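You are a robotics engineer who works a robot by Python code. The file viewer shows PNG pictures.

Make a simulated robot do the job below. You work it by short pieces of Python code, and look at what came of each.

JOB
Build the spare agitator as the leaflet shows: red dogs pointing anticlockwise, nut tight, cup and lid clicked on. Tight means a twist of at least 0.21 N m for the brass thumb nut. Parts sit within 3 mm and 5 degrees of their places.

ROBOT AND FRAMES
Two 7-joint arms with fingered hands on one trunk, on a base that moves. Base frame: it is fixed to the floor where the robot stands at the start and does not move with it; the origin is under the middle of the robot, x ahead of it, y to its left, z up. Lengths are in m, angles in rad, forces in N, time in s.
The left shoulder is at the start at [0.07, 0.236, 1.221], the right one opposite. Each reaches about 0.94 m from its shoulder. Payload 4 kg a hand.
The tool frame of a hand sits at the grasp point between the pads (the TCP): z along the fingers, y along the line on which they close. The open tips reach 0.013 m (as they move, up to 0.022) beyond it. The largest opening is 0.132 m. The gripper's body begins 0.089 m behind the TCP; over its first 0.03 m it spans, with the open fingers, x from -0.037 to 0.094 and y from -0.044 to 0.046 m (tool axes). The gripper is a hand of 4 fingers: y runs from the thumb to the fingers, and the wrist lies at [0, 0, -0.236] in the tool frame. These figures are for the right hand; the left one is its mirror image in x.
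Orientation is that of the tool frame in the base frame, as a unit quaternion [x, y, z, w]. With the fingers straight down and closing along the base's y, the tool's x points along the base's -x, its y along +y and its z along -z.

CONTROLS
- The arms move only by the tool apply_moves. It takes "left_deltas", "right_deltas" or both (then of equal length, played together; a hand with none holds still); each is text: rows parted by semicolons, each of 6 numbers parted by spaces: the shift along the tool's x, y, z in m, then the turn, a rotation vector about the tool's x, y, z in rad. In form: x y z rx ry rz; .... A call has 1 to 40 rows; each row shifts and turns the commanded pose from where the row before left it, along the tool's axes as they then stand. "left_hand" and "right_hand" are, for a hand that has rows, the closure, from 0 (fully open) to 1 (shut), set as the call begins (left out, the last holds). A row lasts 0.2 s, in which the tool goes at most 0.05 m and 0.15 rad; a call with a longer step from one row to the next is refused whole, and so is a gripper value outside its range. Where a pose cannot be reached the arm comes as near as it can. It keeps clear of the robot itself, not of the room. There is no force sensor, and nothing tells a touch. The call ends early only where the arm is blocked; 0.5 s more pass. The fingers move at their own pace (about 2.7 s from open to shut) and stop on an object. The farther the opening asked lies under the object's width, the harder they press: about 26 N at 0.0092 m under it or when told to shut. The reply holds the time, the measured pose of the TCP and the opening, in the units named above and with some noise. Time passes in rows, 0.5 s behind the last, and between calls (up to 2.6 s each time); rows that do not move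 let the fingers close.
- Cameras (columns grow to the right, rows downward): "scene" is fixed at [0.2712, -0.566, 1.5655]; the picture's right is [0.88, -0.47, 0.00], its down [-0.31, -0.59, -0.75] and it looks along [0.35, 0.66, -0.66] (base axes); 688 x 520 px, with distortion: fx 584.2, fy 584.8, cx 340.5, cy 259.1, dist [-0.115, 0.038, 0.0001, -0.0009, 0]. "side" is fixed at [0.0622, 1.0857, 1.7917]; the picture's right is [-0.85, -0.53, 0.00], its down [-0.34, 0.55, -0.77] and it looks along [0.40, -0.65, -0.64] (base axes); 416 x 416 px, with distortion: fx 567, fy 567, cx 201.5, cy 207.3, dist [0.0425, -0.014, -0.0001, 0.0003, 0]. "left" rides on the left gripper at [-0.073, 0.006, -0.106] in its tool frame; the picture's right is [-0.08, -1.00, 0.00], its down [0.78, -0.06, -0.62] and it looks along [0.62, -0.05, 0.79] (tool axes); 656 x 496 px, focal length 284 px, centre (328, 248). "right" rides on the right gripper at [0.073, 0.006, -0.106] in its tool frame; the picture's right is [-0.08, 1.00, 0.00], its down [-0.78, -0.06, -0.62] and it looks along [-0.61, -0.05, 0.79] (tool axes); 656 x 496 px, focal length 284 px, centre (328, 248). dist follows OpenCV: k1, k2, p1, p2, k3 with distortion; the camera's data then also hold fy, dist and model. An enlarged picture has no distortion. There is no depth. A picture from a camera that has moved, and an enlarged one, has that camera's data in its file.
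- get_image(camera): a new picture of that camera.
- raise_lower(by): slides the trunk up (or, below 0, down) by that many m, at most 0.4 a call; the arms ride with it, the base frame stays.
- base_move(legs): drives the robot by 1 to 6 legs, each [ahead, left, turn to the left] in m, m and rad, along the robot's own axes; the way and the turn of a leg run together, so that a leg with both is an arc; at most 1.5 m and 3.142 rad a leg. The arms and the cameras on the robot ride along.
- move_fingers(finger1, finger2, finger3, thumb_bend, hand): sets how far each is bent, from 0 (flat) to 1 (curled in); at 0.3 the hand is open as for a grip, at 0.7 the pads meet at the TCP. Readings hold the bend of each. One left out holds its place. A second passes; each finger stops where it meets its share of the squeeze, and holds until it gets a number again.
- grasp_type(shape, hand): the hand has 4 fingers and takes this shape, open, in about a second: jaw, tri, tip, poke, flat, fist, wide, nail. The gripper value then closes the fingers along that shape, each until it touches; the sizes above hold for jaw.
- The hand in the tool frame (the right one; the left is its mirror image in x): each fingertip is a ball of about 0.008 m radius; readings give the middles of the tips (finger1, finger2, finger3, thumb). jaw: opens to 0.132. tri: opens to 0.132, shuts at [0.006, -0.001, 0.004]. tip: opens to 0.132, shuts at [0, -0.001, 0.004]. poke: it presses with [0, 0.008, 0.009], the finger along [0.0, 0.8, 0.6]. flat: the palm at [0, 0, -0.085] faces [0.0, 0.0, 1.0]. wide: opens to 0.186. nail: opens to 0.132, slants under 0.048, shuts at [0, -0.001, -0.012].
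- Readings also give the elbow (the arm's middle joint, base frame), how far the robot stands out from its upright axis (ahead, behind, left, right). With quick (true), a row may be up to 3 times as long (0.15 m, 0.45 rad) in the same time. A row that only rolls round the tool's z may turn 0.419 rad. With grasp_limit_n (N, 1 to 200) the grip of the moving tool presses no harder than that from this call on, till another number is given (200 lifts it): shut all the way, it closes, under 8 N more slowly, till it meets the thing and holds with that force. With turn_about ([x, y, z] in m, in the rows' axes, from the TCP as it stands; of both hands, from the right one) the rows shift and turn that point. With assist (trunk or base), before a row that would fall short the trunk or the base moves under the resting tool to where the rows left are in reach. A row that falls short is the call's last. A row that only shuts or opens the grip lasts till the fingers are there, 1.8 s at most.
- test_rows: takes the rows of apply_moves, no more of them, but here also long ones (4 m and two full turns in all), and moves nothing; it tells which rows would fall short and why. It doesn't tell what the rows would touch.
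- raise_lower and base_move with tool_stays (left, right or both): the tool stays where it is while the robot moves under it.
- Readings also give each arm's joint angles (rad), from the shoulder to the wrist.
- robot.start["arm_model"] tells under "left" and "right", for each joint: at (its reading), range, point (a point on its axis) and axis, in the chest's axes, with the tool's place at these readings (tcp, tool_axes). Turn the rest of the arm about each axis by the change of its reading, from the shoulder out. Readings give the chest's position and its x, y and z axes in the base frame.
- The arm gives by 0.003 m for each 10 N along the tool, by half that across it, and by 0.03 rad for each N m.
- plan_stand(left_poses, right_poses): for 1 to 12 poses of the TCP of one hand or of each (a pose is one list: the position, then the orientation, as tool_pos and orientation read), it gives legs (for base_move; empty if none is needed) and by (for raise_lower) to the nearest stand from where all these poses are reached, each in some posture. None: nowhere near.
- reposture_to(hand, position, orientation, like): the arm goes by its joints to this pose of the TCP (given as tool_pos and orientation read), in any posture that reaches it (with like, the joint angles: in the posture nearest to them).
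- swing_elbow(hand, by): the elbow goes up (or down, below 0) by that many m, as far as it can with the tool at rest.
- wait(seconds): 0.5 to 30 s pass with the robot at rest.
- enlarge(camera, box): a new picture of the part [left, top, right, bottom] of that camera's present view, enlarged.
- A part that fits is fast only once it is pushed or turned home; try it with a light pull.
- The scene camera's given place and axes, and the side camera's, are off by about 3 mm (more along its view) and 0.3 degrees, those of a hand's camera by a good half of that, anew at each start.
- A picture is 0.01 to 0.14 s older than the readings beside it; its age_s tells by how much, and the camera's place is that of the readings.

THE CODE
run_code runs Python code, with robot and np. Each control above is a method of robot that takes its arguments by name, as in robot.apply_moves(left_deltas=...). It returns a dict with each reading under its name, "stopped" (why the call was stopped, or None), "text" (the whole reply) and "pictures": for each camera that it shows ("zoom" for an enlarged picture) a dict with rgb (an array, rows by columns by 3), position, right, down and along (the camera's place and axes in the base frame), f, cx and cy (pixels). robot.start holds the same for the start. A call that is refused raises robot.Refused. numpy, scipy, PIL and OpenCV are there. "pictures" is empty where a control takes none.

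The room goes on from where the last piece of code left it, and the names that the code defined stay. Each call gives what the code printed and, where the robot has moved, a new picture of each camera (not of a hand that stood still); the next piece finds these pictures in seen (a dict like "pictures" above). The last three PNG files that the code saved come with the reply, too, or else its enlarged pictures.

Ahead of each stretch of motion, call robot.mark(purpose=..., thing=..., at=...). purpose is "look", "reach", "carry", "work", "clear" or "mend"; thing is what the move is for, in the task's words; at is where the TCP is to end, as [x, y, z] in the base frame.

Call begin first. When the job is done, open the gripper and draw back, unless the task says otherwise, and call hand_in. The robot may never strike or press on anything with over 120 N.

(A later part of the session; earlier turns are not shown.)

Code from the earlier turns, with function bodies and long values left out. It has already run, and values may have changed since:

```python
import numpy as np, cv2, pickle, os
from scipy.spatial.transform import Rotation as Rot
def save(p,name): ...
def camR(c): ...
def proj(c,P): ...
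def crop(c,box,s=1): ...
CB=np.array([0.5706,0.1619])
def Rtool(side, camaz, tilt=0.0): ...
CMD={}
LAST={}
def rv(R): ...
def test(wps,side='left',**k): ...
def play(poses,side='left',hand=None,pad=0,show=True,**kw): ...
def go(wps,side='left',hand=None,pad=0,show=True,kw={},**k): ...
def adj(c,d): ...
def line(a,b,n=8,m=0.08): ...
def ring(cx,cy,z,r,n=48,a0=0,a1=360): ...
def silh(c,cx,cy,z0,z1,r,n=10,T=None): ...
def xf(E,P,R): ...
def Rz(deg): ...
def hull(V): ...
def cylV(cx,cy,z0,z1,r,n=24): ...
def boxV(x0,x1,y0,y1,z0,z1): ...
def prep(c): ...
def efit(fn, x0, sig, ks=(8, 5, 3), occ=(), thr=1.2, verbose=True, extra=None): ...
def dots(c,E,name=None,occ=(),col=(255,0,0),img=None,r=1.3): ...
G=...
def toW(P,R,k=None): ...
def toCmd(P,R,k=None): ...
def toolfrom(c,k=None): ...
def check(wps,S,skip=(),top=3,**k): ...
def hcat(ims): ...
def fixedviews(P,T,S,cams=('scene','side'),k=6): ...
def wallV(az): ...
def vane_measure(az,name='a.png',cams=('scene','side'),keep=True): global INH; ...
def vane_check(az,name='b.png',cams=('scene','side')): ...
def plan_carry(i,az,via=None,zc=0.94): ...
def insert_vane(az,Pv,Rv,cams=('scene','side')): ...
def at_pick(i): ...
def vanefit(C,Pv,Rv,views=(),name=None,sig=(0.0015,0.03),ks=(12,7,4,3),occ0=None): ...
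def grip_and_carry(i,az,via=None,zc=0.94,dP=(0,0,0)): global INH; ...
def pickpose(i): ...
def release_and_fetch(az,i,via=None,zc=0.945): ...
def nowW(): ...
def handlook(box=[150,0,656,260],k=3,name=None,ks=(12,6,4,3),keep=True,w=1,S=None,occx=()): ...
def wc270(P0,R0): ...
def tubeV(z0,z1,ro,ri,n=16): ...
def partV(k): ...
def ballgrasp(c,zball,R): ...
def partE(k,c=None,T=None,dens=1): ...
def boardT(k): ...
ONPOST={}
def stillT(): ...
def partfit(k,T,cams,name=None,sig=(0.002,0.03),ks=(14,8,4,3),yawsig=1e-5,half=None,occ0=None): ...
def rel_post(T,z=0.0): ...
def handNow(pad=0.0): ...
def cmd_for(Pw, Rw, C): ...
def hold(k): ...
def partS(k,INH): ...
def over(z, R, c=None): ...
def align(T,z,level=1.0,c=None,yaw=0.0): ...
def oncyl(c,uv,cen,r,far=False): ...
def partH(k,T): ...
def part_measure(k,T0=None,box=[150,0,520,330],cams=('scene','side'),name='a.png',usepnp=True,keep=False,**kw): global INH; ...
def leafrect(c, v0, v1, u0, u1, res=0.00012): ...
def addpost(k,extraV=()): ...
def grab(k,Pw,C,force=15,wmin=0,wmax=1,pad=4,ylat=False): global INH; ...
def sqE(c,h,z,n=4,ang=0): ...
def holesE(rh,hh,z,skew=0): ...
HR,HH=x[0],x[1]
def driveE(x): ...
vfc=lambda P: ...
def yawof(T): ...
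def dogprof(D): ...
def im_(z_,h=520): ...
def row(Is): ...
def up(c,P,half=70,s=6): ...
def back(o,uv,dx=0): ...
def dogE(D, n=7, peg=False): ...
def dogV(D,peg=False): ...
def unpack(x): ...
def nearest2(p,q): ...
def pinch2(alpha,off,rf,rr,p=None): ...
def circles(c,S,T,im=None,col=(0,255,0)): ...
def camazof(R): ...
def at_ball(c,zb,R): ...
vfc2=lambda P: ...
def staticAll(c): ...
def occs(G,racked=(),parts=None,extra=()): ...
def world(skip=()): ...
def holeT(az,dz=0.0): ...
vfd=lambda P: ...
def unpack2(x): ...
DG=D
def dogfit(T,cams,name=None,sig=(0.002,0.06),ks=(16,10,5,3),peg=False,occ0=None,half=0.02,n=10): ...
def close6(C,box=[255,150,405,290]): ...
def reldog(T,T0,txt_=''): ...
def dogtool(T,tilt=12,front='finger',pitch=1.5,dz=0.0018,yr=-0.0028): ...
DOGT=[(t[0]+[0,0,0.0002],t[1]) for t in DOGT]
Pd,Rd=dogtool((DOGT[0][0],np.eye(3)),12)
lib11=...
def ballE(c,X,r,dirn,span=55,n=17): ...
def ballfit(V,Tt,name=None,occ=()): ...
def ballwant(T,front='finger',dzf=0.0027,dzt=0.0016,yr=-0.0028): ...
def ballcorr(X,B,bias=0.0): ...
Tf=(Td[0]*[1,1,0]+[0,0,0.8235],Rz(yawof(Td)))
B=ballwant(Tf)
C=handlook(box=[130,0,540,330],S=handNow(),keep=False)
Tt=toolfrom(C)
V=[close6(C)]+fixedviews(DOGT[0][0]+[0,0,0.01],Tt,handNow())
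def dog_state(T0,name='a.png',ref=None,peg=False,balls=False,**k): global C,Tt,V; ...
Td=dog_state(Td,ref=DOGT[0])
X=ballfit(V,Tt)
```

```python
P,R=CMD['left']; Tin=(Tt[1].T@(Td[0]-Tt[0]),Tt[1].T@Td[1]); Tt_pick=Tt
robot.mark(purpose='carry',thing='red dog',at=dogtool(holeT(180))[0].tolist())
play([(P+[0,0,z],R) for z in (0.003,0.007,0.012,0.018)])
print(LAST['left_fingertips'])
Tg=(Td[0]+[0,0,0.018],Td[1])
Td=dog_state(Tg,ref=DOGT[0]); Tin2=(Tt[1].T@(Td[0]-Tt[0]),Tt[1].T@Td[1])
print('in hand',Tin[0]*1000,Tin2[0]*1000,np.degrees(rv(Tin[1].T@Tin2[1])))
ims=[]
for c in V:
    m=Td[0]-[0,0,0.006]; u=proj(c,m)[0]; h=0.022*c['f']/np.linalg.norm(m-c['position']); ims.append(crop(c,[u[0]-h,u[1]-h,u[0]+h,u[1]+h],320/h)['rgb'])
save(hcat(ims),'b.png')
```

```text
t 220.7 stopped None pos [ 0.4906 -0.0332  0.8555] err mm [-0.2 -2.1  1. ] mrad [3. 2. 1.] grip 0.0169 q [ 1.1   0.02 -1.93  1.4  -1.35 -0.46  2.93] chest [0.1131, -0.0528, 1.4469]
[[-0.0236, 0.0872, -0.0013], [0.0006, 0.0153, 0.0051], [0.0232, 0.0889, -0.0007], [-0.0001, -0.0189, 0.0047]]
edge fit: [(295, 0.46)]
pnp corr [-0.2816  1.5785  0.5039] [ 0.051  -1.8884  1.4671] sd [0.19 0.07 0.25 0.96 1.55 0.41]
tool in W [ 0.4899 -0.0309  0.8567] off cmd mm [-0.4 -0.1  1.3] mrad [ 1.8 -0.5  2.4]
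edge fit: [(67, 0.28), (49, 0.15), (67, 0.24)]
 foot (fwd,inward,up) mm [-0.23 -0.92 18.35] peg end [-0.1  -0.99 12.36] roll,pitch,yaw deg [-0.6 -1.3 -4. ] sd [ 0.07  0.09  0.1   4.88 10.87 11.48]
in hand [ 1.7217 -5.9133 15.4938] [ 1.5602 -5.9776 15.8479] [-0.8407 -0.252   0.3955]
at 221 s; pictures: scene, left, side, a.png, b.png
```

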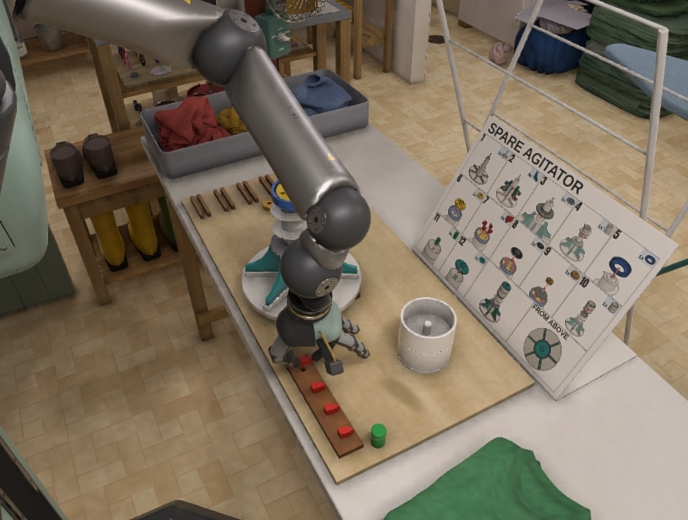

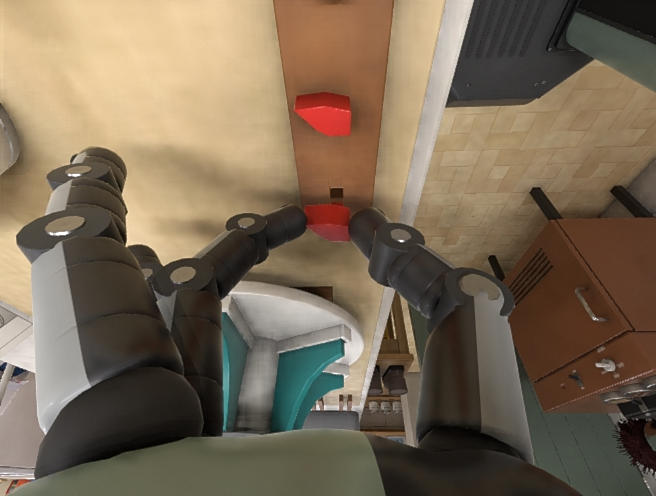

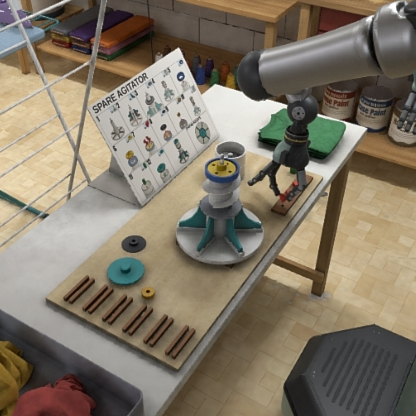

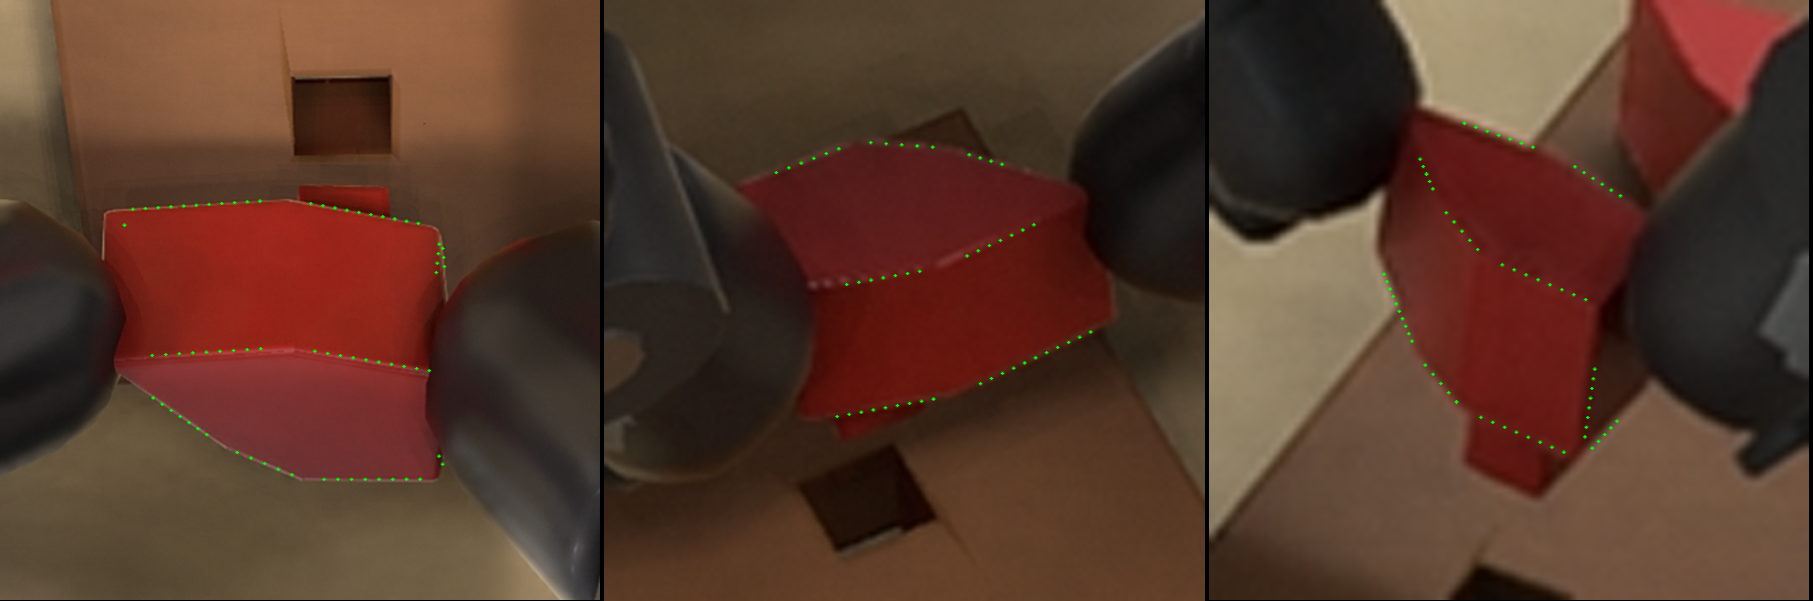

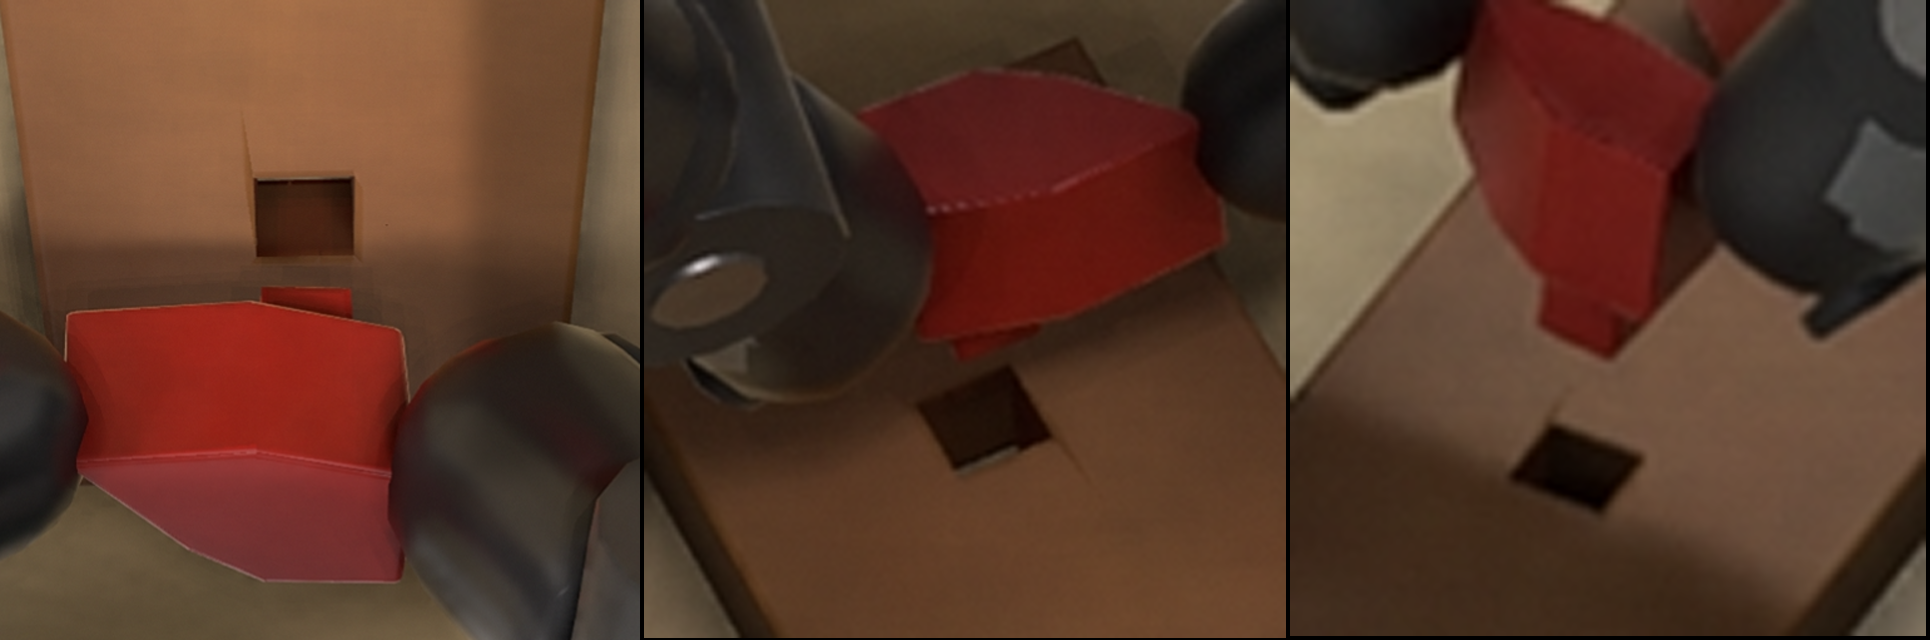

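```python
Eb=dogE(DG,10); nb=len(Eb); mid=np.array([0.004,-0.002,0.009])
def pegE(px,py,pw,pl):
    E=dogE(dict(DG,pw=pw,pl=pl),10,True)[nb:]; E[:,:2]+=[px,py]; return E
def pose_(x):
    R=Rot.from_rotvec(x[3:6]).as_matrix()@Td[1]; return Td[0]+Td[1]@mid+x[:3]-R@mid,R
x=np.r_[np.zeros(6),0.0014,0,0.003,0.0065, 0.486,-0.0246,0.0038,0.8233]
def sq(cx,cy,h,z):
    q=np.array([[h,h],[-h,h],[-h,-h],[h,-h]])+[cx,cy]; return np.vstack([line((*q[i],z),(*q[(i+1)%4],z),6,0.2) for i in range(4)])
for ks in ((10,6),(4,3)):
    T=pose_(x); oc=[hull(xf(dogV(DG)[0],*T)),hull(xf(boxV(x[6]-x[8],x[6]+x[8],x[7]-x[8],x[7]+x[8],-x[9],0),*T))]
    oc=[o+[0,0,0,-0.0003] for o in oc]
    fn=lambda x:[(c,np.vstack([xf(np.vstack([Eb,pegE(*x[6:10])]),*pose_(x)),sq(*x[10:14])])) for c in V]
    x=efit(fn,x,[0.001]*3+[0.02]*3+[0.001]*8,ks,oc)
print(x*1000,efit.sd*1000); ims=[]
for c,E in fn(x):
    m=Td[0]-[0,0,0.006]; u=proj(c,m)[0]; h=0.022*c['f']/np.linalg.norm(m-c['position']); ims.append(dots(crop(c,[u[0]-h,u[1]-h,u[0]+h,u[1]+h],320/h),E,None,oc,col=(0,255,0),r=1.1))
save(hcat(ims),'b.png'); xpeg=x.copy()
```

```text
edge fit: [(101, 0.37), (83, 0.17), (111, 0.2)]
edge fit: [(102, 0.34), (84, 0.17), (107, 0.15)]
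[  0.0127   0.0002   0.       0.2757   0.6291   1.0358   1.0223   0.194    3.0361   6.1295 485.5135 -24.4227   3.5169 823.2242] [0.0645 0.0943 0.0966 4.758  8.937  9.2223 0.1348 0.2467 0.0709 0.2786 0.0529 0.1515 0.042  0.1831]
at 221 s; pictures: b.png
```

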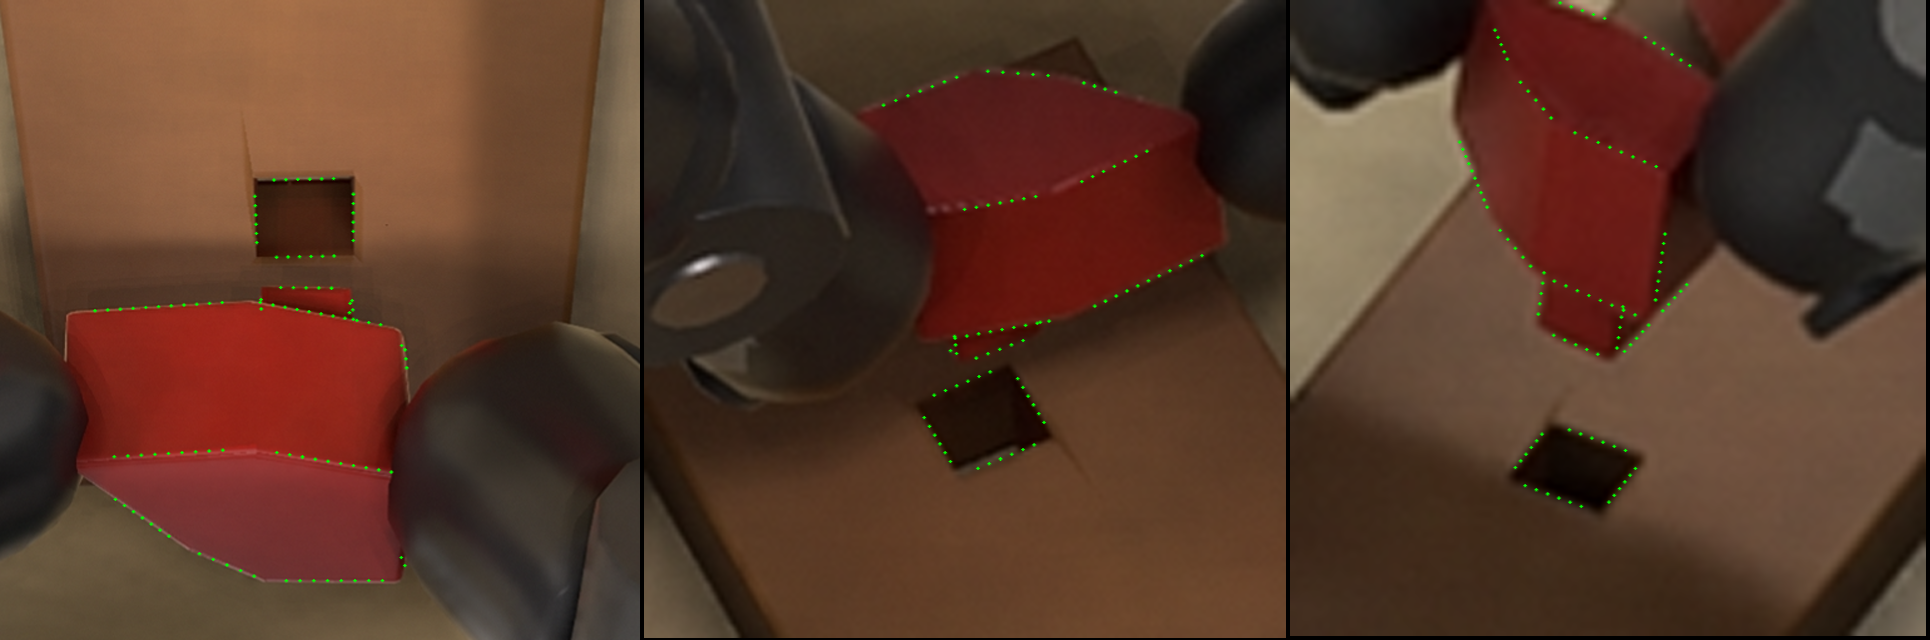

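```python
o_=np.array([0.00102,0.00012,0])
DG=dict(DG,p=DG['p']-o_[:2],pw=0.003,pl=0.006)
DOGT=[(t[0]+t[1]@o_,t[1]) for t in DOGT]; DOGS={i:DOGT[i] for i in range(1,4)}; Td=(Td[0]+Td[1]@o_,Td[1])
lib12='''
def sethold(Td,Tt):
    global DIN
    DIN=(Tt[1].T@(Td[0]-Tt[0]),Tt[1].T@Td[1])
def tool_for(T):
    R=T[1]@DIN[1].T; return T[0]-R@DIN[0],R
def dogS():
    p=DG['p']; q=np.vstack([p,(p+np.roll(p,1,0))/2]); S=np.array([[*a,z] for a in q for z in (0,0.0065,0.013)]+[[x,y,-0.006] for x in(-0.003,0.003) for y in (-0.003,0.003)])
    return np.c_[xf(S,*DIN),np.zeros(len(S))]
def postfit(Td,C,V,name=None,ks=(14,8,4,3),fitH=False,held=True,free=(),sigd=(0.0015,0.03)):
    # joint fit: held dog, carrier, placed dogs and small camera offsets
    global HR,HH
    Y0=ONPOST['yellow']; mid=np.array([0.004,-0.002,0.009]); Ed=dogE(DG,10,True); Ep=dogE(DG,7); keys=[k for k in DOGS if k>=10]
    def un(x):
        R=Rot.from_rotvec(x[3:6]).as_matrix()@Td[1]; T=(Td[0]+Td[1]@mid+x[:3]-R@mid,R)
        Y=(Y0[0]+[x[6],x[7],0],Rz(np.degrees(x[8]))@Y0[1]); cams=[]; j=11
        for c in V:
            if c.get('cam')=='left': cams.append(adj(c,x[j:j+6])); j+=6
            else: cams.append(adj(c,np.r_[x[j:j+3],0,0,0])); j+=3
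        Ds={}
        for k in keys: t=DOGS[k]; Ds[k]=(t[0]+[x[j],x[j+1],0],Rz(np.degrees(x[j+2]))@t[1]); j+=3
        return T,Y,cams,Ds
    sg=[sigd[0]]*3+[sigd[1]]*3+[0.0003,0.0003,0.02]+[0.0002 if fitH else 1e-7]*2
    for c in V: sg+=[0.0005]*3+[0.002]*3 if c.get('cam')=='left' else [0.0003]*3
    sg+=[0.0004,0.0004,0.03]*len(keys)
    def hE(r,h):
        q=np.array([[h,h],[-h,h],[-h,-h],[h,-h]])+[r,0]; E=np.vstack([line((*q[i],0.008),(*q[(i+1)%4],0.008),7,0.15) for i in range(4)])
        return np.vstack([xf(E,np.zeros(3),Rz(90*i)) for i in range(4)])
    Ey=np.vstack([ring(0,0,0.0081,0.0323,60),ring(0,0,0.0222,0.0112,30)]); Bl=ONPOST['blue']; Er=xf(ring(0,0,0.0158,0.0397,60),*Bl)
    def fn(x):
        T,Y,cams,Ds=un(x); E=[xf(np.vstack([Ey,hE(HR+x[9],HH+x[10])]),*Y),Er]+[xf(Ep,*t) for t in Ds.values()]+([xf(Ed,*T)] if held else [])
        return [(c,np.vstack(E+[silh(c,G['cx'],G['cy'],1.044,1.054,0.004,5),silh(c,Y[0][0],Y[0][1],1.03,1.041,0.0114,5)])) for c in cams]
    x=np.zeros(len(sg))
    for kk in (ks[:2],ks[2:]):
        T,Y,cams,Ds=un(x); sh=[0,0,0,-0.0003]
        oc=[hull(xf(v,*T))+sh for v in (dogV(DG,True) if held else [])]+[hull(xf(dogV(DG)[0],*t))+sh for t in Ds.values()]+[hull(cylV(*Y[0][:2],1.02,1.042,0.0114)),hull(cylV(G['cx'],G['cy'],1.02,1.0674,0.004)),hull(cylV(*Y[0][:2],1.0,1.028,0.035))]
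        for a in range(0,360,30): oc.append(hull(xf(np.vstack([ring(0,0,z,r,3,a,a+45)[:,:3] for z in (0,0.016) for r in (0.0352,0.0395)]),*Bl)))
        x=efit(fn,x,sg,kk,oc,verbose=kk==ks[2:])
    T,Y,cams,Ds=un(x); ONPOST['yellow']=Y; DOGS.update(Ds)
    if fitH: HR+=x[9]; HH+=x[10]; print('HR,HH',HR,HH)
    print('carrier',((Y[0][:2]-CB)*1000).round(2),'yaw',round(yawof(Y),2),'cam offs',(x[11:11+3*len(V)+3]*1000).round(1))
    for k in Ds: d=holeT(k-10)[1].T@(Ds[k][0]-holeT(k-10)[0]); print('  dog at',k-10,(d*1000).round(2),'yaw in hole',np.degrees(rv(holeT(k-10)[1].T@Ds[k][1]))[2].round(1))
    if name:
        ims=[]
        for c,E in fn(x):
            m=T[0]-[0,0,0.003] if held else np.r_[CB,1.03]; u=proj(c,m)[0]; h=(0.024 if held else 0.043)*c['f']/np.linalg.norm(m-c['position']); ims.append(dots(crop(c,[u[0]-h,u[1]-h,u[0]+h,u[1]+h],310/h),E,None,oc,col=(0,255,0),r=1.1))
        save(hcat(ims),name)
    postfit.cams=cams
    return T
def dog_over(az,name='a.png',**k):
    global C,Tt,V,Td
    C=handlook(box=[130,0,540,330],S=handNow(),keep=False,occx=[xf(dogV(DG)[0],*(lambda t:(t[0]+t[1]@DIN[0],t[1]@DIN[1]))(nowW()))])
    Tt=toolfrom(C); T0=(Tt[0]+Tt[1]@DIN[0],Tt[1]@DIN[1]); V=[close6(C,[215,125,445,330])]+fixedviews(np.r_[CB,1.04],Tt,handNow())
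    Td=postfit(T0,C,V,name,**k); old=DIN; Tt=toolfrom(postfit.cams[0]); sethold(Td,Tt)
    print('slip in hand mm',((DIN[0]-old[0])*1000).round(2),'deg',np.degrees(rv(old[1].T@DIN[1])).round(1))
    reldog(Td,holeT(az),'rel hole'); return Td
'''
exec(lib12)
sethold(Td,Tt)
def reldog(T,T0,txt_=''):
    d=T0[1].T@(T[0]-T0[0]); tip=T0[1].T@(T[0]+T[1]@[0,0,-DG['pl']]-T0[0])
    print(txt_,'foot (fwd,inward,up) mm',(d*1000).round(2),'peg end',(tip*1000).round(2),'roll,pitch,yaw deg',np.degrees(rv(T0[1].T@T[1])).round(1),'sd',(efit.sd[:6]*1000).round(2))
Ph,Rh=tool_for(holeT(180,0.0105)); P,R=nowW(); print(Ph,camazof(Rh))
wc=[toCmd(P+[0,0,0.03],R)+(0.025,),toCmd(np.array([0.515,0.03,1.01]),Rtool('left',215,5))+(0.06,),toCmd(Ph+[-0.006,-0.02,0.04],Rh)+(0.02,),toCmd(Ph+[0,0,0.018],Rh)+(0.008,),toCmd(Ph,Rh)]
vfp=lambda P: 0.012 if np.linalg.norm(P-Ph)<0.022 else 0.04
ps=check(wc,np.vstack([handNow(),dogS()]),top=5,vf=vfp); r=test(wc,vf=vfp)
```

```text
[0.5426 0.1586 1.0535] -186.0659461350123
clear
   (1.5, 'set28', 'row', 43, [-0.003, -0.008, 0.021, 0.0])
   (4.5, 'set29', 'row', 43, [-0.003, -0.008, 0.021, 0.0])
   (6.4, 'set30', 'row', 42, [0.006, -0.007, 0.017, 0.0])
   (13.5, 'post', 'row', 43, [-0.003, -0.008, 0.021, 0.0])
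   (13.8, 'bolt', 'row', 42, [0.006, -0.007, 0.017, 0.0])
17 rows; every row is in reach
left fingertips at the last pose, as now bent (base frame): [[0.511, 0.073, 1.047], [0.542, 0.141, 1.048], [0.556, 0.066, 1.057], [0.546, 0.175, 1.05]]
at 221 s; pictures: scene, side
```

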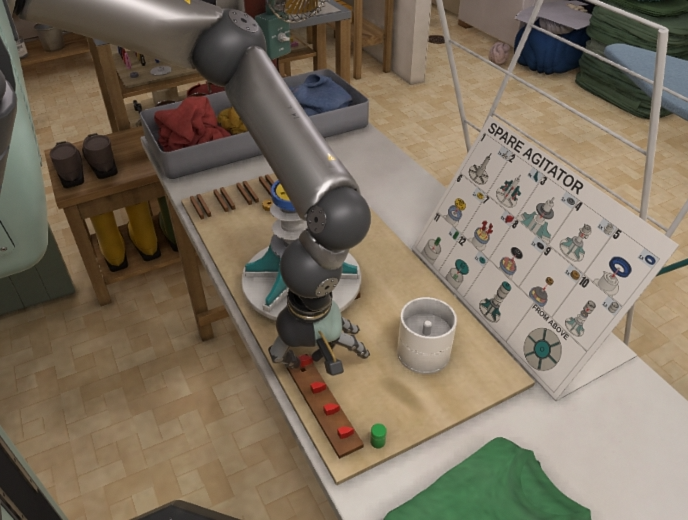

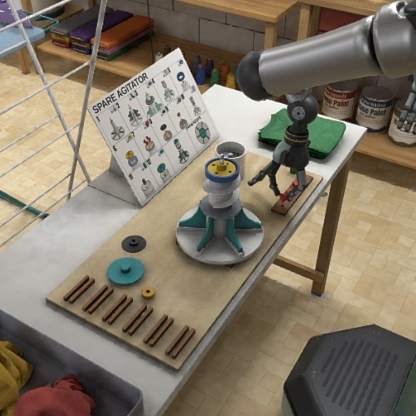

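```python
go(wc,vf=vfp)
Td=dog_over(180,fitH=True)
```

```text
t 224.4 stopped None pos [0.5433 0.1567 1.0544] err mm [ 0.5 -1.6  1.8] mrad [ 2.  1. -1.] grip 0.017 q [ 1.75  0.78 -2.12  2.24 -1.12 -0.37  1.27] chest [0.112, -0.051, 1.4481]
edge fit: [(748, 0.53)]
pnp corr [ 0.4606  0.6639 -0.5895] [1.103  0.2472 2.2348] sd [0.1  0.09 0.1  0.29 0.34 0.32]
tool in W [0.5435 0.1582 1.0543] off cmd mm [ 0.9 -0.4  0.8] mrad [2.2 0.8 1.5]
edge fit: [(193, 0.41), (45, 0.4), (195, 0.17)]
HR,HH 0.022407271464480096 0.003279534259193665
carrier [0.01 0.16] yaw -93.12 cam offs [-0.  -0.1  0.1  1.6  1.  -1.6 -0.1 -0.  -0.1  0.1  0.1  0. ]
slip in hand mm [-0.73  0.34 -1.18] deg [-1.2 -0.9 -3.7]
rel hole foot (fwd,inward,up) mm [ 0.65 -0.25 12.3 ] peg end [ 0.71 -0.4   6.31] roll,pitch,yaw deg [-1.4 -0.7 -3.7] sd [0.32 0.11 0.34 8.62 6.24 8.9 ]
at 224 s; pictures: scene, left, side, a.png
```

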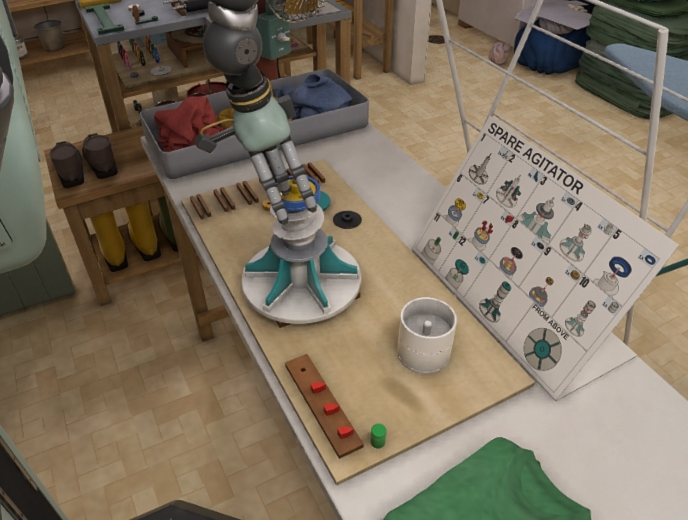

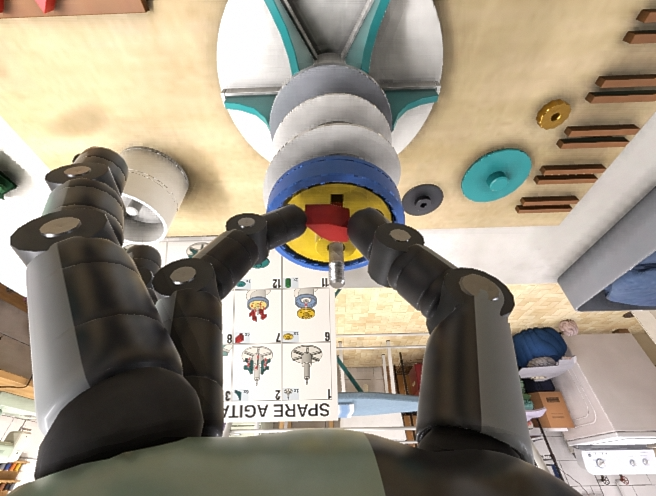

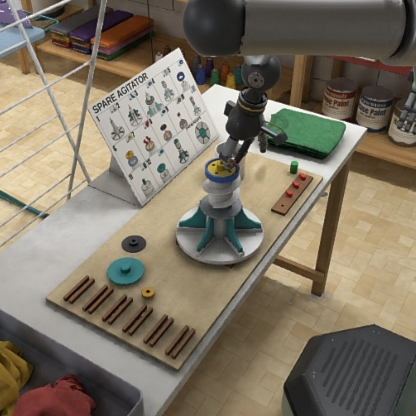

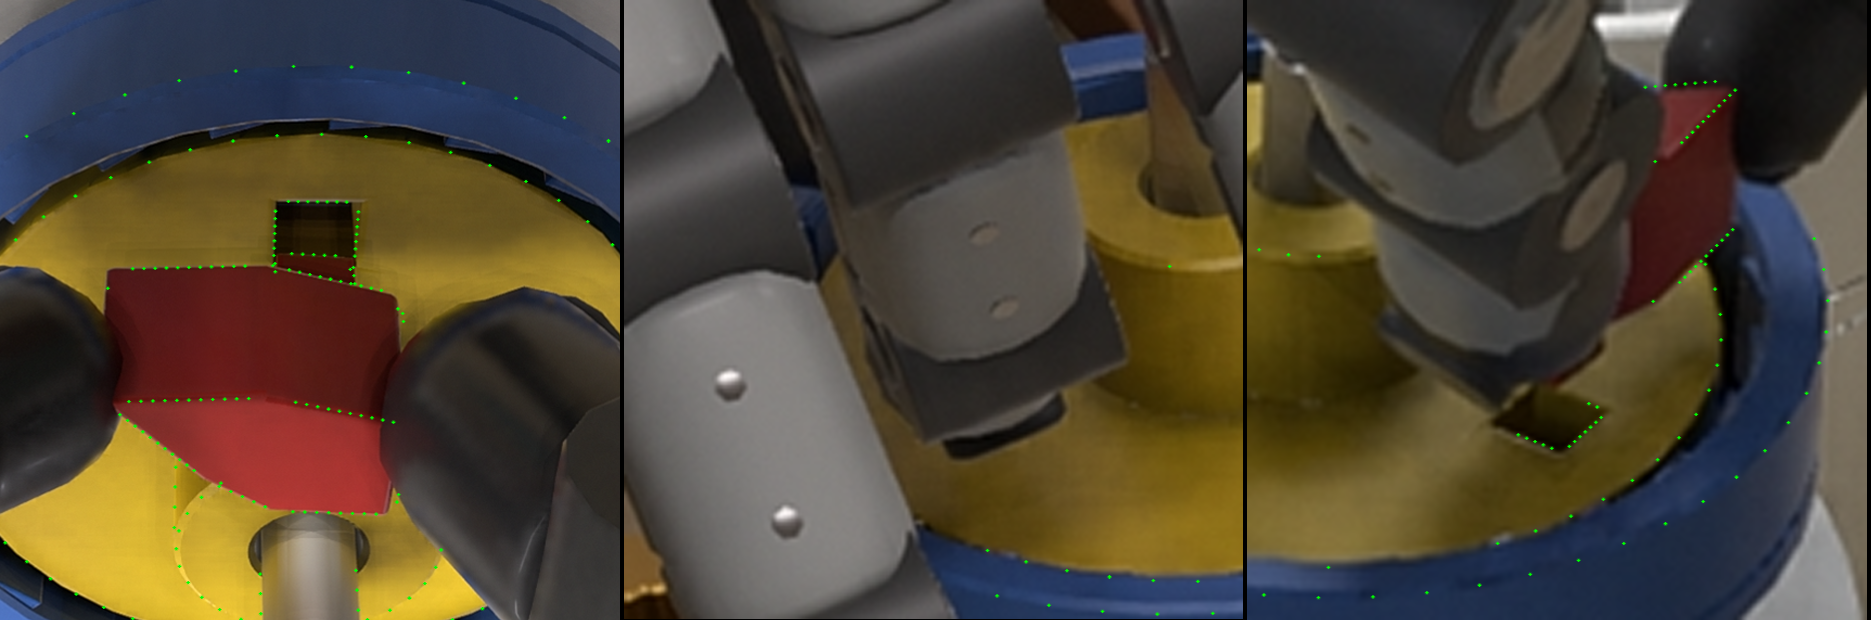

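```python
DIN_fit=DIN
# in-hand pose measured at the rack with three good views
DIN_rack=(Tin2[0]+Tin2[1]@o_,Tin2[1])
c0=postfit.cams[0]; Ttc=toolfrom(c0)
ims=[]
for D_,col in ((DIN_rack,(0,255,0)),(DIN_fit,(0,255,255))):
    T=(Ttc[0]+Ttc[1]@D_[0],Ttc[1]@D_[1]); u=proj(c0,T[0]+T[1]@[0.004,0,0.004])[0]; h=230
    oc=[hull(xf(v,*T))+[0,0,0,-0.0003] for v in dogV(DG,True)]
    ims.append(dots(dict(crop(c0,[u[0]-h,u[1]-h*0.85,u[0]+h,u[1]+h*0.85],2),spheres=None),xf(dogE(DG,14,True),*T),None,oc,col=col,r=1.3))
    reldog(T,holeT(180))
save(hcat(ims),'a.png')
```

```text
foot (fwd,inward,up) mm [ 0.33  0.73 11.31] peg end [0.31 0.71 5.31] roll,pitch,yaw deg [-0.1  0.2  0. ] sd [0.32 0.11 0.34 8.62 6.24 8.9 ]
 foot (fwd,inward,up) mm [ 0.65 -0.25 12.3 ] peg end [ 0.71 -0.4   6.31] roll,pitch,yaw deg [-1.4 -0.7 -3.7] sd [0.32 0.11 0.34 8.62 6.24 8.9 ]
at 224 s; pictures: a.png
```

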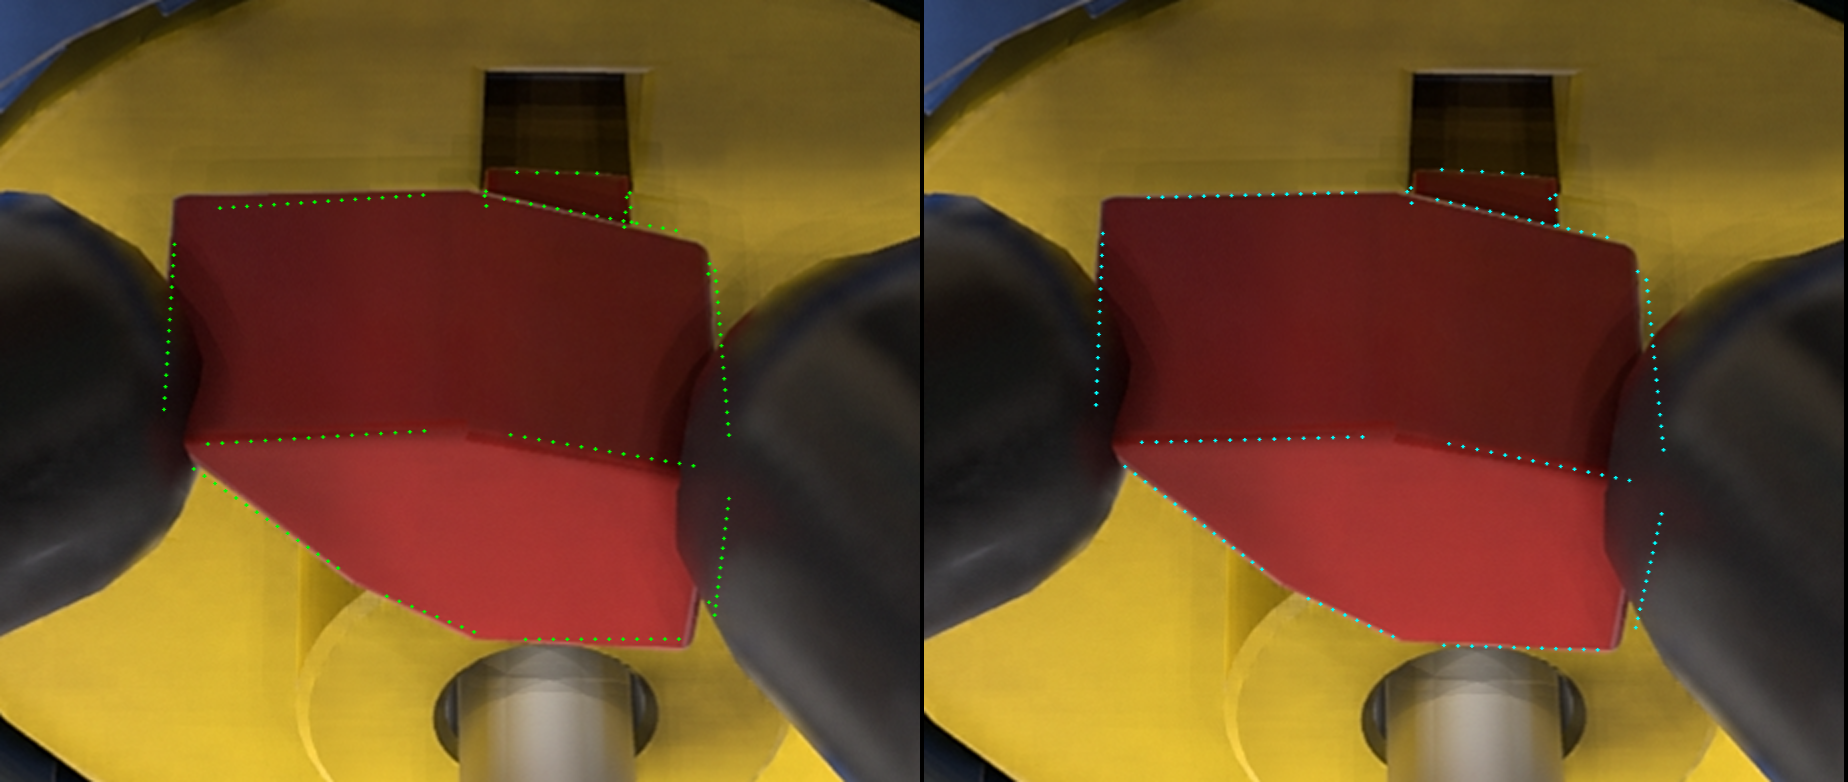

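```python
lib13='''
def pixmask(c,Tt,grow=5):
    lab=prep(c); S=handNow()[:60]; X=xf(S[:,:3],*Tt); u=proj(c,X); dep=(X-c['position'])@camR(c)[2]; m=np.zeros(lab.shape[:2],np.uint8)
    for a,d,r_ in zip(u,dep,S[:,3]):
        if d>0.02 and np.abs(a).max()<6000: cv2.circle(m,tuple(np.round(a).astype(int).tolist()),int((r_+0.003)*c['f']/d),1,-1)
    dark=((np.hypot(lab[...,1],lab[...,2])<17)&(m>0)).astype(np.uint8); dark=cv2.morphologyEx(dark,cv2.MORPH_OPEN,np.ones((5,5),np.uint8))
    return dict(c,spheres=None,mask=cv2.dilate(dark,np.ones((2*grow+1,2*grow+1),np.uint8))>0)
def inhand(c,D0,name=None,sig=(0.0006,0.001,0.00015,0.02,0.012,0.06),ks=(12,7,4,3),others=()):
    # dog relative to the hand camera; priors in the dog's own axes, about its tip contact
    Tt=toolfrom(c); c=pixmask(c,Tt); T0=(Tt[0]+Tt[1]@D0[0],Tt[1]@D0[1]); piv=np.array([0.005,-0.0045,0.010]); E=dogE(DG,20,True)
    def pose(x):
        R=T0[1]@Rot.from_rotvec(x[3:]).as_matrix(); return T0[0]+T0[1]@(piv+x[:3])-R@piv,R
    x=np.zeros(6)
    for kk in (ks[:2],ks[2:]):
        oc=[hull(xf(v,*pose(x)))+[0,0,0,-0.0004] for v in dogV(DG,True)]
        x=efit(lambda x:[(v,xf(E,*pose(x))) for v in [c]+list(others)],x,sig,kk,oc,verbose=kk==ks[2:])
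    print('slip (fwd,in,up) mm',(x[:3]*1000).round(2),'deg',np.degrees(x[3:]).round(1))
    T=pose(x)
    if name:
        ims=[]
        for v,(i,p,n) in zip([c]+list(others),efit.M):
            u=proj(v,T[0]+T[1]@[0.004,0,0.002])[0]; h=0.018*v['f']/np.linalg.norm(T[0]-v['position']); ims.append(dots(dict(crop(v,[u[0]-h,u[1]-h,u[0]+h,u[1]+h],440/h),spheres=None),xf(E[i],*T),None,(),col=(0,255,0),r=1.3))
        save(hcat(ims),name)
    return T
'''
exec(lib13)
Ta=inhand(c0,DIN_rack,None); reldog(Ta,holeT(180))
Tb=inhand(c0,DIN_rack,None,sig=(0.001,0.001,0.001,0.03,0.03,0.06)); reldog(Tb,holeT(180))
Tc_=inhand(c0,DIN_rack,'a.png',others=[postfit.cams[2]]); reldog(Tc_,holeT(180))
Vb=[c0]+postfit.cams[1:]; X=ballfit([c0],Ttc); print('balls in dog frame',((X-Ta[0])@Ta[1]*1000).round(1))
```

```text
edge fit: [(157, 0.53)]
slip (fwd,in,up) mm [ 0.03 -0.01  0.19] deg [-2.2 -0.6 -4.6]
 foot (fwd,inward,up) mm [ 0.84  0.71 11.27] peg end [0.87 0.47 5.28] roll,pitch,yaw deg [-2.3 -0.4 -4.6] sd [0.06 0.13 0.13 3.77 7.01 7.9 ]
edge fit: [(150, 0.38)]
slip (fwd,in,up) mm [-0.18 -1.46  1.5 ] deg [-0.8 -3.3 -5.3]
 foot (fwd,inward,up) mm [ 1.17 -0.47 12.48] peg end [ 1.49 -0.58  6.49] roll,pitch,yaw deg [-1.  -3.1 -5.3] sd [0.06 0.26 0.26 4.3  7.99 7.89]
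edge fit: [(156, 0.55), (55, 0.3)]
slip (fwd,in,up) mm [ 0.03 -0.13  0.29] deg [-2.1 -0.8 -4.7]
 foot (fwd,inward,up) mm [ 0.87  0.62 11.38] peg end [0.92 0.38 5.38] roll,pitch,yaw deg [-2.2 -0.6 -4.7] sd [0.06 0.12 0.12 3.75 7.28 8.06]
edge fit: [(16, 0.94)]
balls [[0.5426 0.1411 1.0484]
 [0.5469 0.1769 1.0508]] r [0.0084 0.0099] tool frame [[ -0.1  17.1   5.5]
 [  0.7 -19.    4.3]]
balls in dog frame [[ 22.   -3.7   8.8]
 [-14.   -4.4  11.5]]
at 224 s; pictures: a.png
```

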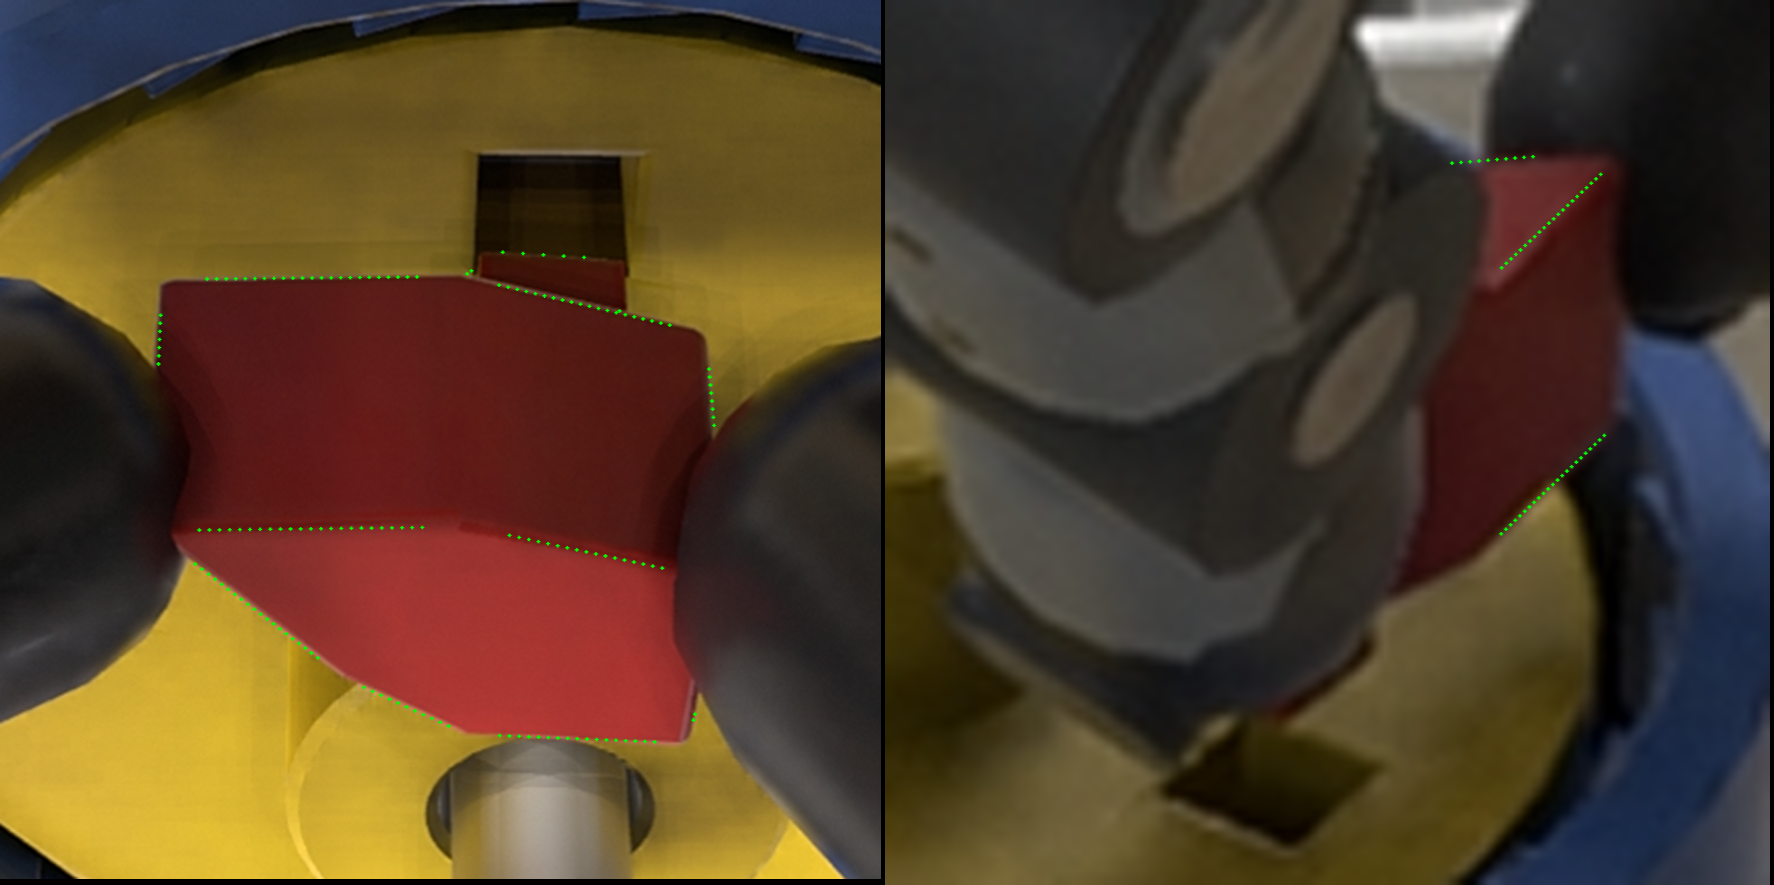

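```python
cs=postfit.cams[2]; ims=[]
ray_=(Ta[0]-c0['position']); ray_/=np.linalg.norm(ray_)
def wire(T):
    p=DG['p']; E=[]
    for i in (1,2):
        for z in (0,DG['h']): E.append(line((*p[i],z),(*p[i+1],z),14,0.0))
    E+=[line((*p[2],0),(*p[2],DG['h']),14,0),line((*p[1],0),(*p[1],DG['h']),14,0),line((*p[0],0),(*p[1],0),12,0),line((0.003,-0.003,0),(0.003,-0.003,-0.006),8,0),line((-0.003,-0.003,-0.006),(0.003,-0.003,-0.006),8,0)]
    return xf(np.vstack(E),*T)
H=holeT(180); hq=xf(sq(0,0,HH,0),*H)
for s in (0.0008,0,-0.0008,-0.0016):
    T=(Ta[0]+ray_*s,Ta[1]); u=proj(cs,Ta[0]+Ta[1]@[0.005,0,-0.001])[0]
    cc=dict(crop(cs,[u[0]-24,u[1]-52,u[0]+30,u[1]+48],8.5),spheres=None); cc['rgb']=np.clip(cc['rgb'].astype(float)*1.8,0,255).astype(np.uint8)
    ims.append(dots(cc,np.vstack([wire(T),hq]),None,(),col=(0,255,0),r=1.3))
save(hcat(ims),'a.png')
```

```text
at 224 s; pictures: a.png
```

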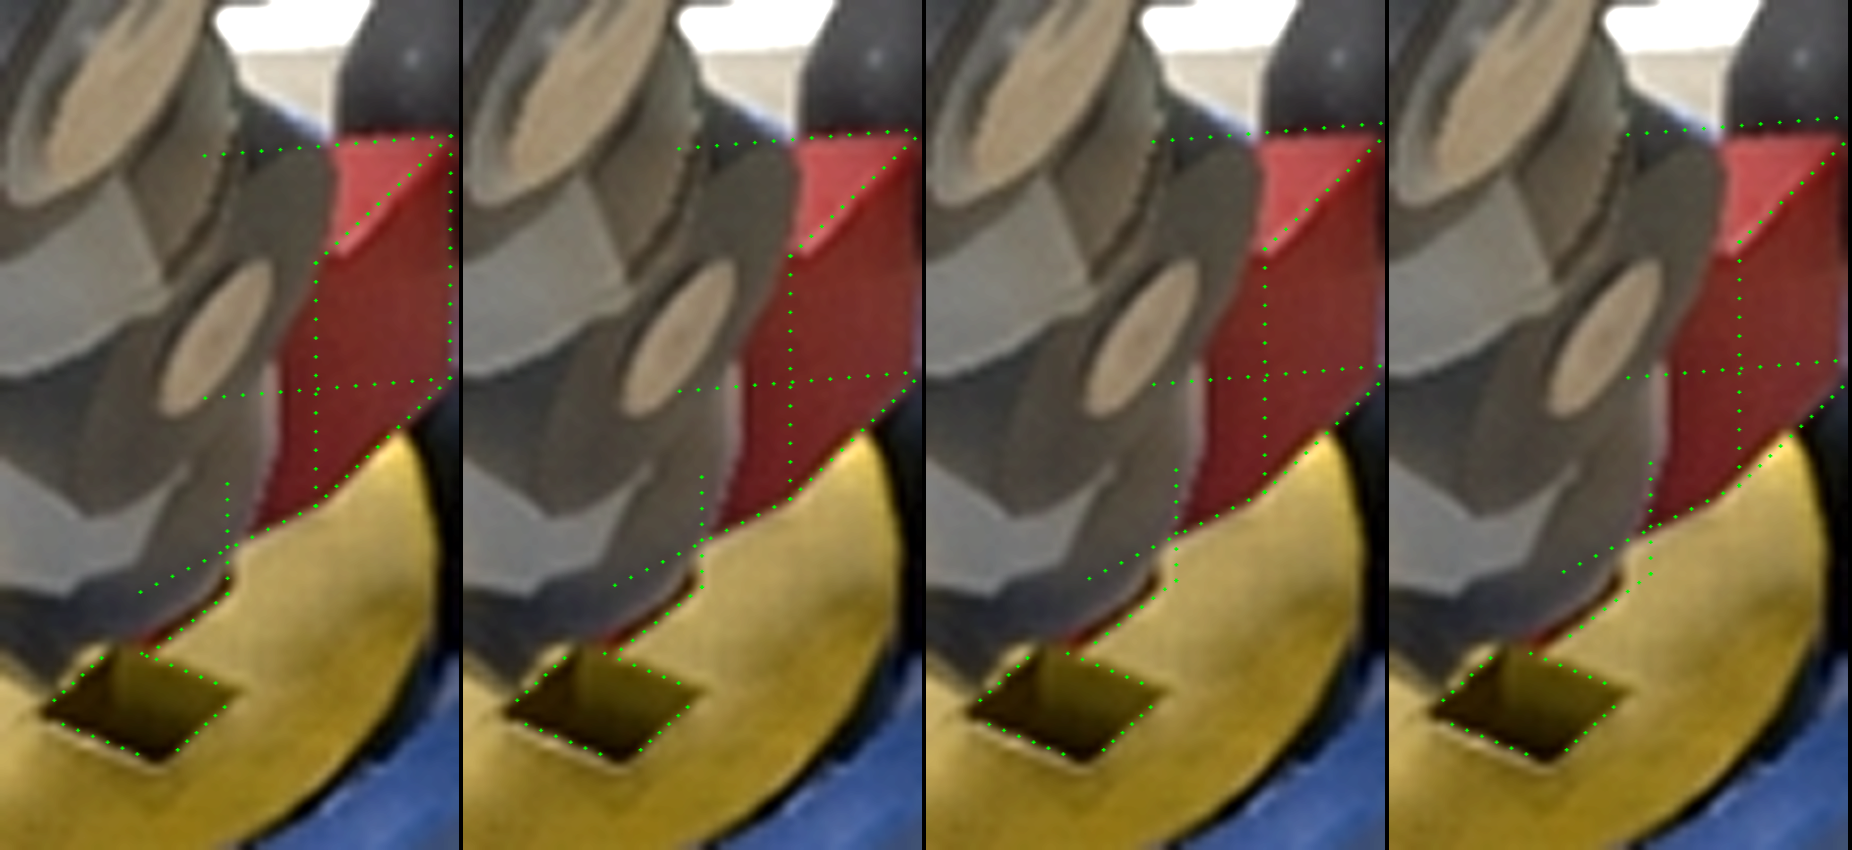

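```python
lib14='''
def dog_to(Td,az,up,yaw=0.0,lev=1.0,off=(0,0)):
    H=holeT(az); e=rv(H[1].T@Td[1]); e[:2]*=(1-lev); e[2]=np.radians(yaw); Rd=H[1]@Rot.from_rotvec(e).as_matrix()
    pe=np.array([0,0,-DG['pl']]); Pd=H[0]+H[1]@np.array([off[0],off[1],up])-Rd@pe
    Q=Rd@Td[1].T; P,R=toW(*CMD['left']); return toCmd(Pd+Q@(P-Td[0]),Q@R)
def dog_over(az,name='a.png',sig=(0.0006,0.001,0.00015,0.02,0.012,0.06),use=(1,2)):
    global C,Tt,V,Td,c0
    T0=(lambda t:(t[0]+t[1]@DIN[0],t[1]@DIN[1]))(nowW())
    C=handlook(box=[130,0,540,330],S=handNow(),keep=False,occx=[xf(dogV(DG)[0],*T0)])
    Tt=toolfrom(C); T0=(Tt[0]+Tt[1]@DIN[0],Tt[1]@DIN[1]); V=[close6(C,[215,125,445,330])]+fixedviews(np.r_[CB,1.04],Tt,handNow())
    postfit(T0,C,V); c0=postfit.cams[0]; Tt=toolfrom(c0)
    Td=inhand(c0,DIN,name,sig,others=[postfit.cams[j] for j in use]); sethold(Td,Tt)
    reldog(Td,holeT(az),'rel hole'); return Td
'''
exec(lib14)
Td=(Ta[0]+ray_*0.0001,Ta[1]); sethold(Td,Ttc)
play([dog_to(Td,180,0.0014,yaw=1.5,lev=0.7)])
Td=dog_over(180,use=(2,))
```

```text
t 225.0 stopped None pos [0.5421 0.1571 1.0475] err mm [-0.1 -1.4 -1.1] mrad [-0.  1.  2.] grip 0.017 q [ 1.72  0.76 -2.12  2.25 -1.14 -0.43  1.41] chest [0.1127, -0.0517, 1.449]
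edge fit: [(744, 0.53)]
pnp corr [0.888  0.8405 0.6397] [-0.0627 -1.6562 -2.1583] sd [0.11 0.09 0.09 0.29 0.39 0.31]
tool in W [0.543  0.1582 1.0494] off cmd mm [ 1.  -0.5 -0.1] mrad [-0.3 -0.7 -0.7]
edge fit: [(194, 0.49), (51, 0.33), (168, 0.17)]
carrier [0.  0.2] yaw -93.35 cam offs [-0.1 -0.1  0.1  1.1  1.2 -0.4 -0.2 -0.1 -0.2  0.1  0.1 -0. ]
edge fit: [(152, 0.39), (31, 0.19)]
slip (fwd,in,up) mm [ 0.03 -0.03  0.05] deg [-0.   0.5  0.3]
rel hole foot (fwd,inward,up) mm [0.19 0.13 6.58] peg end [0.17 0.07 0.58] roll,pitch,yaw deg [-0.6  0.2  1.9] sd [0.07 0.13 0.12 3.93 7.61 8.66]
at 225 s; pictures: scene, left, side, a.png
```

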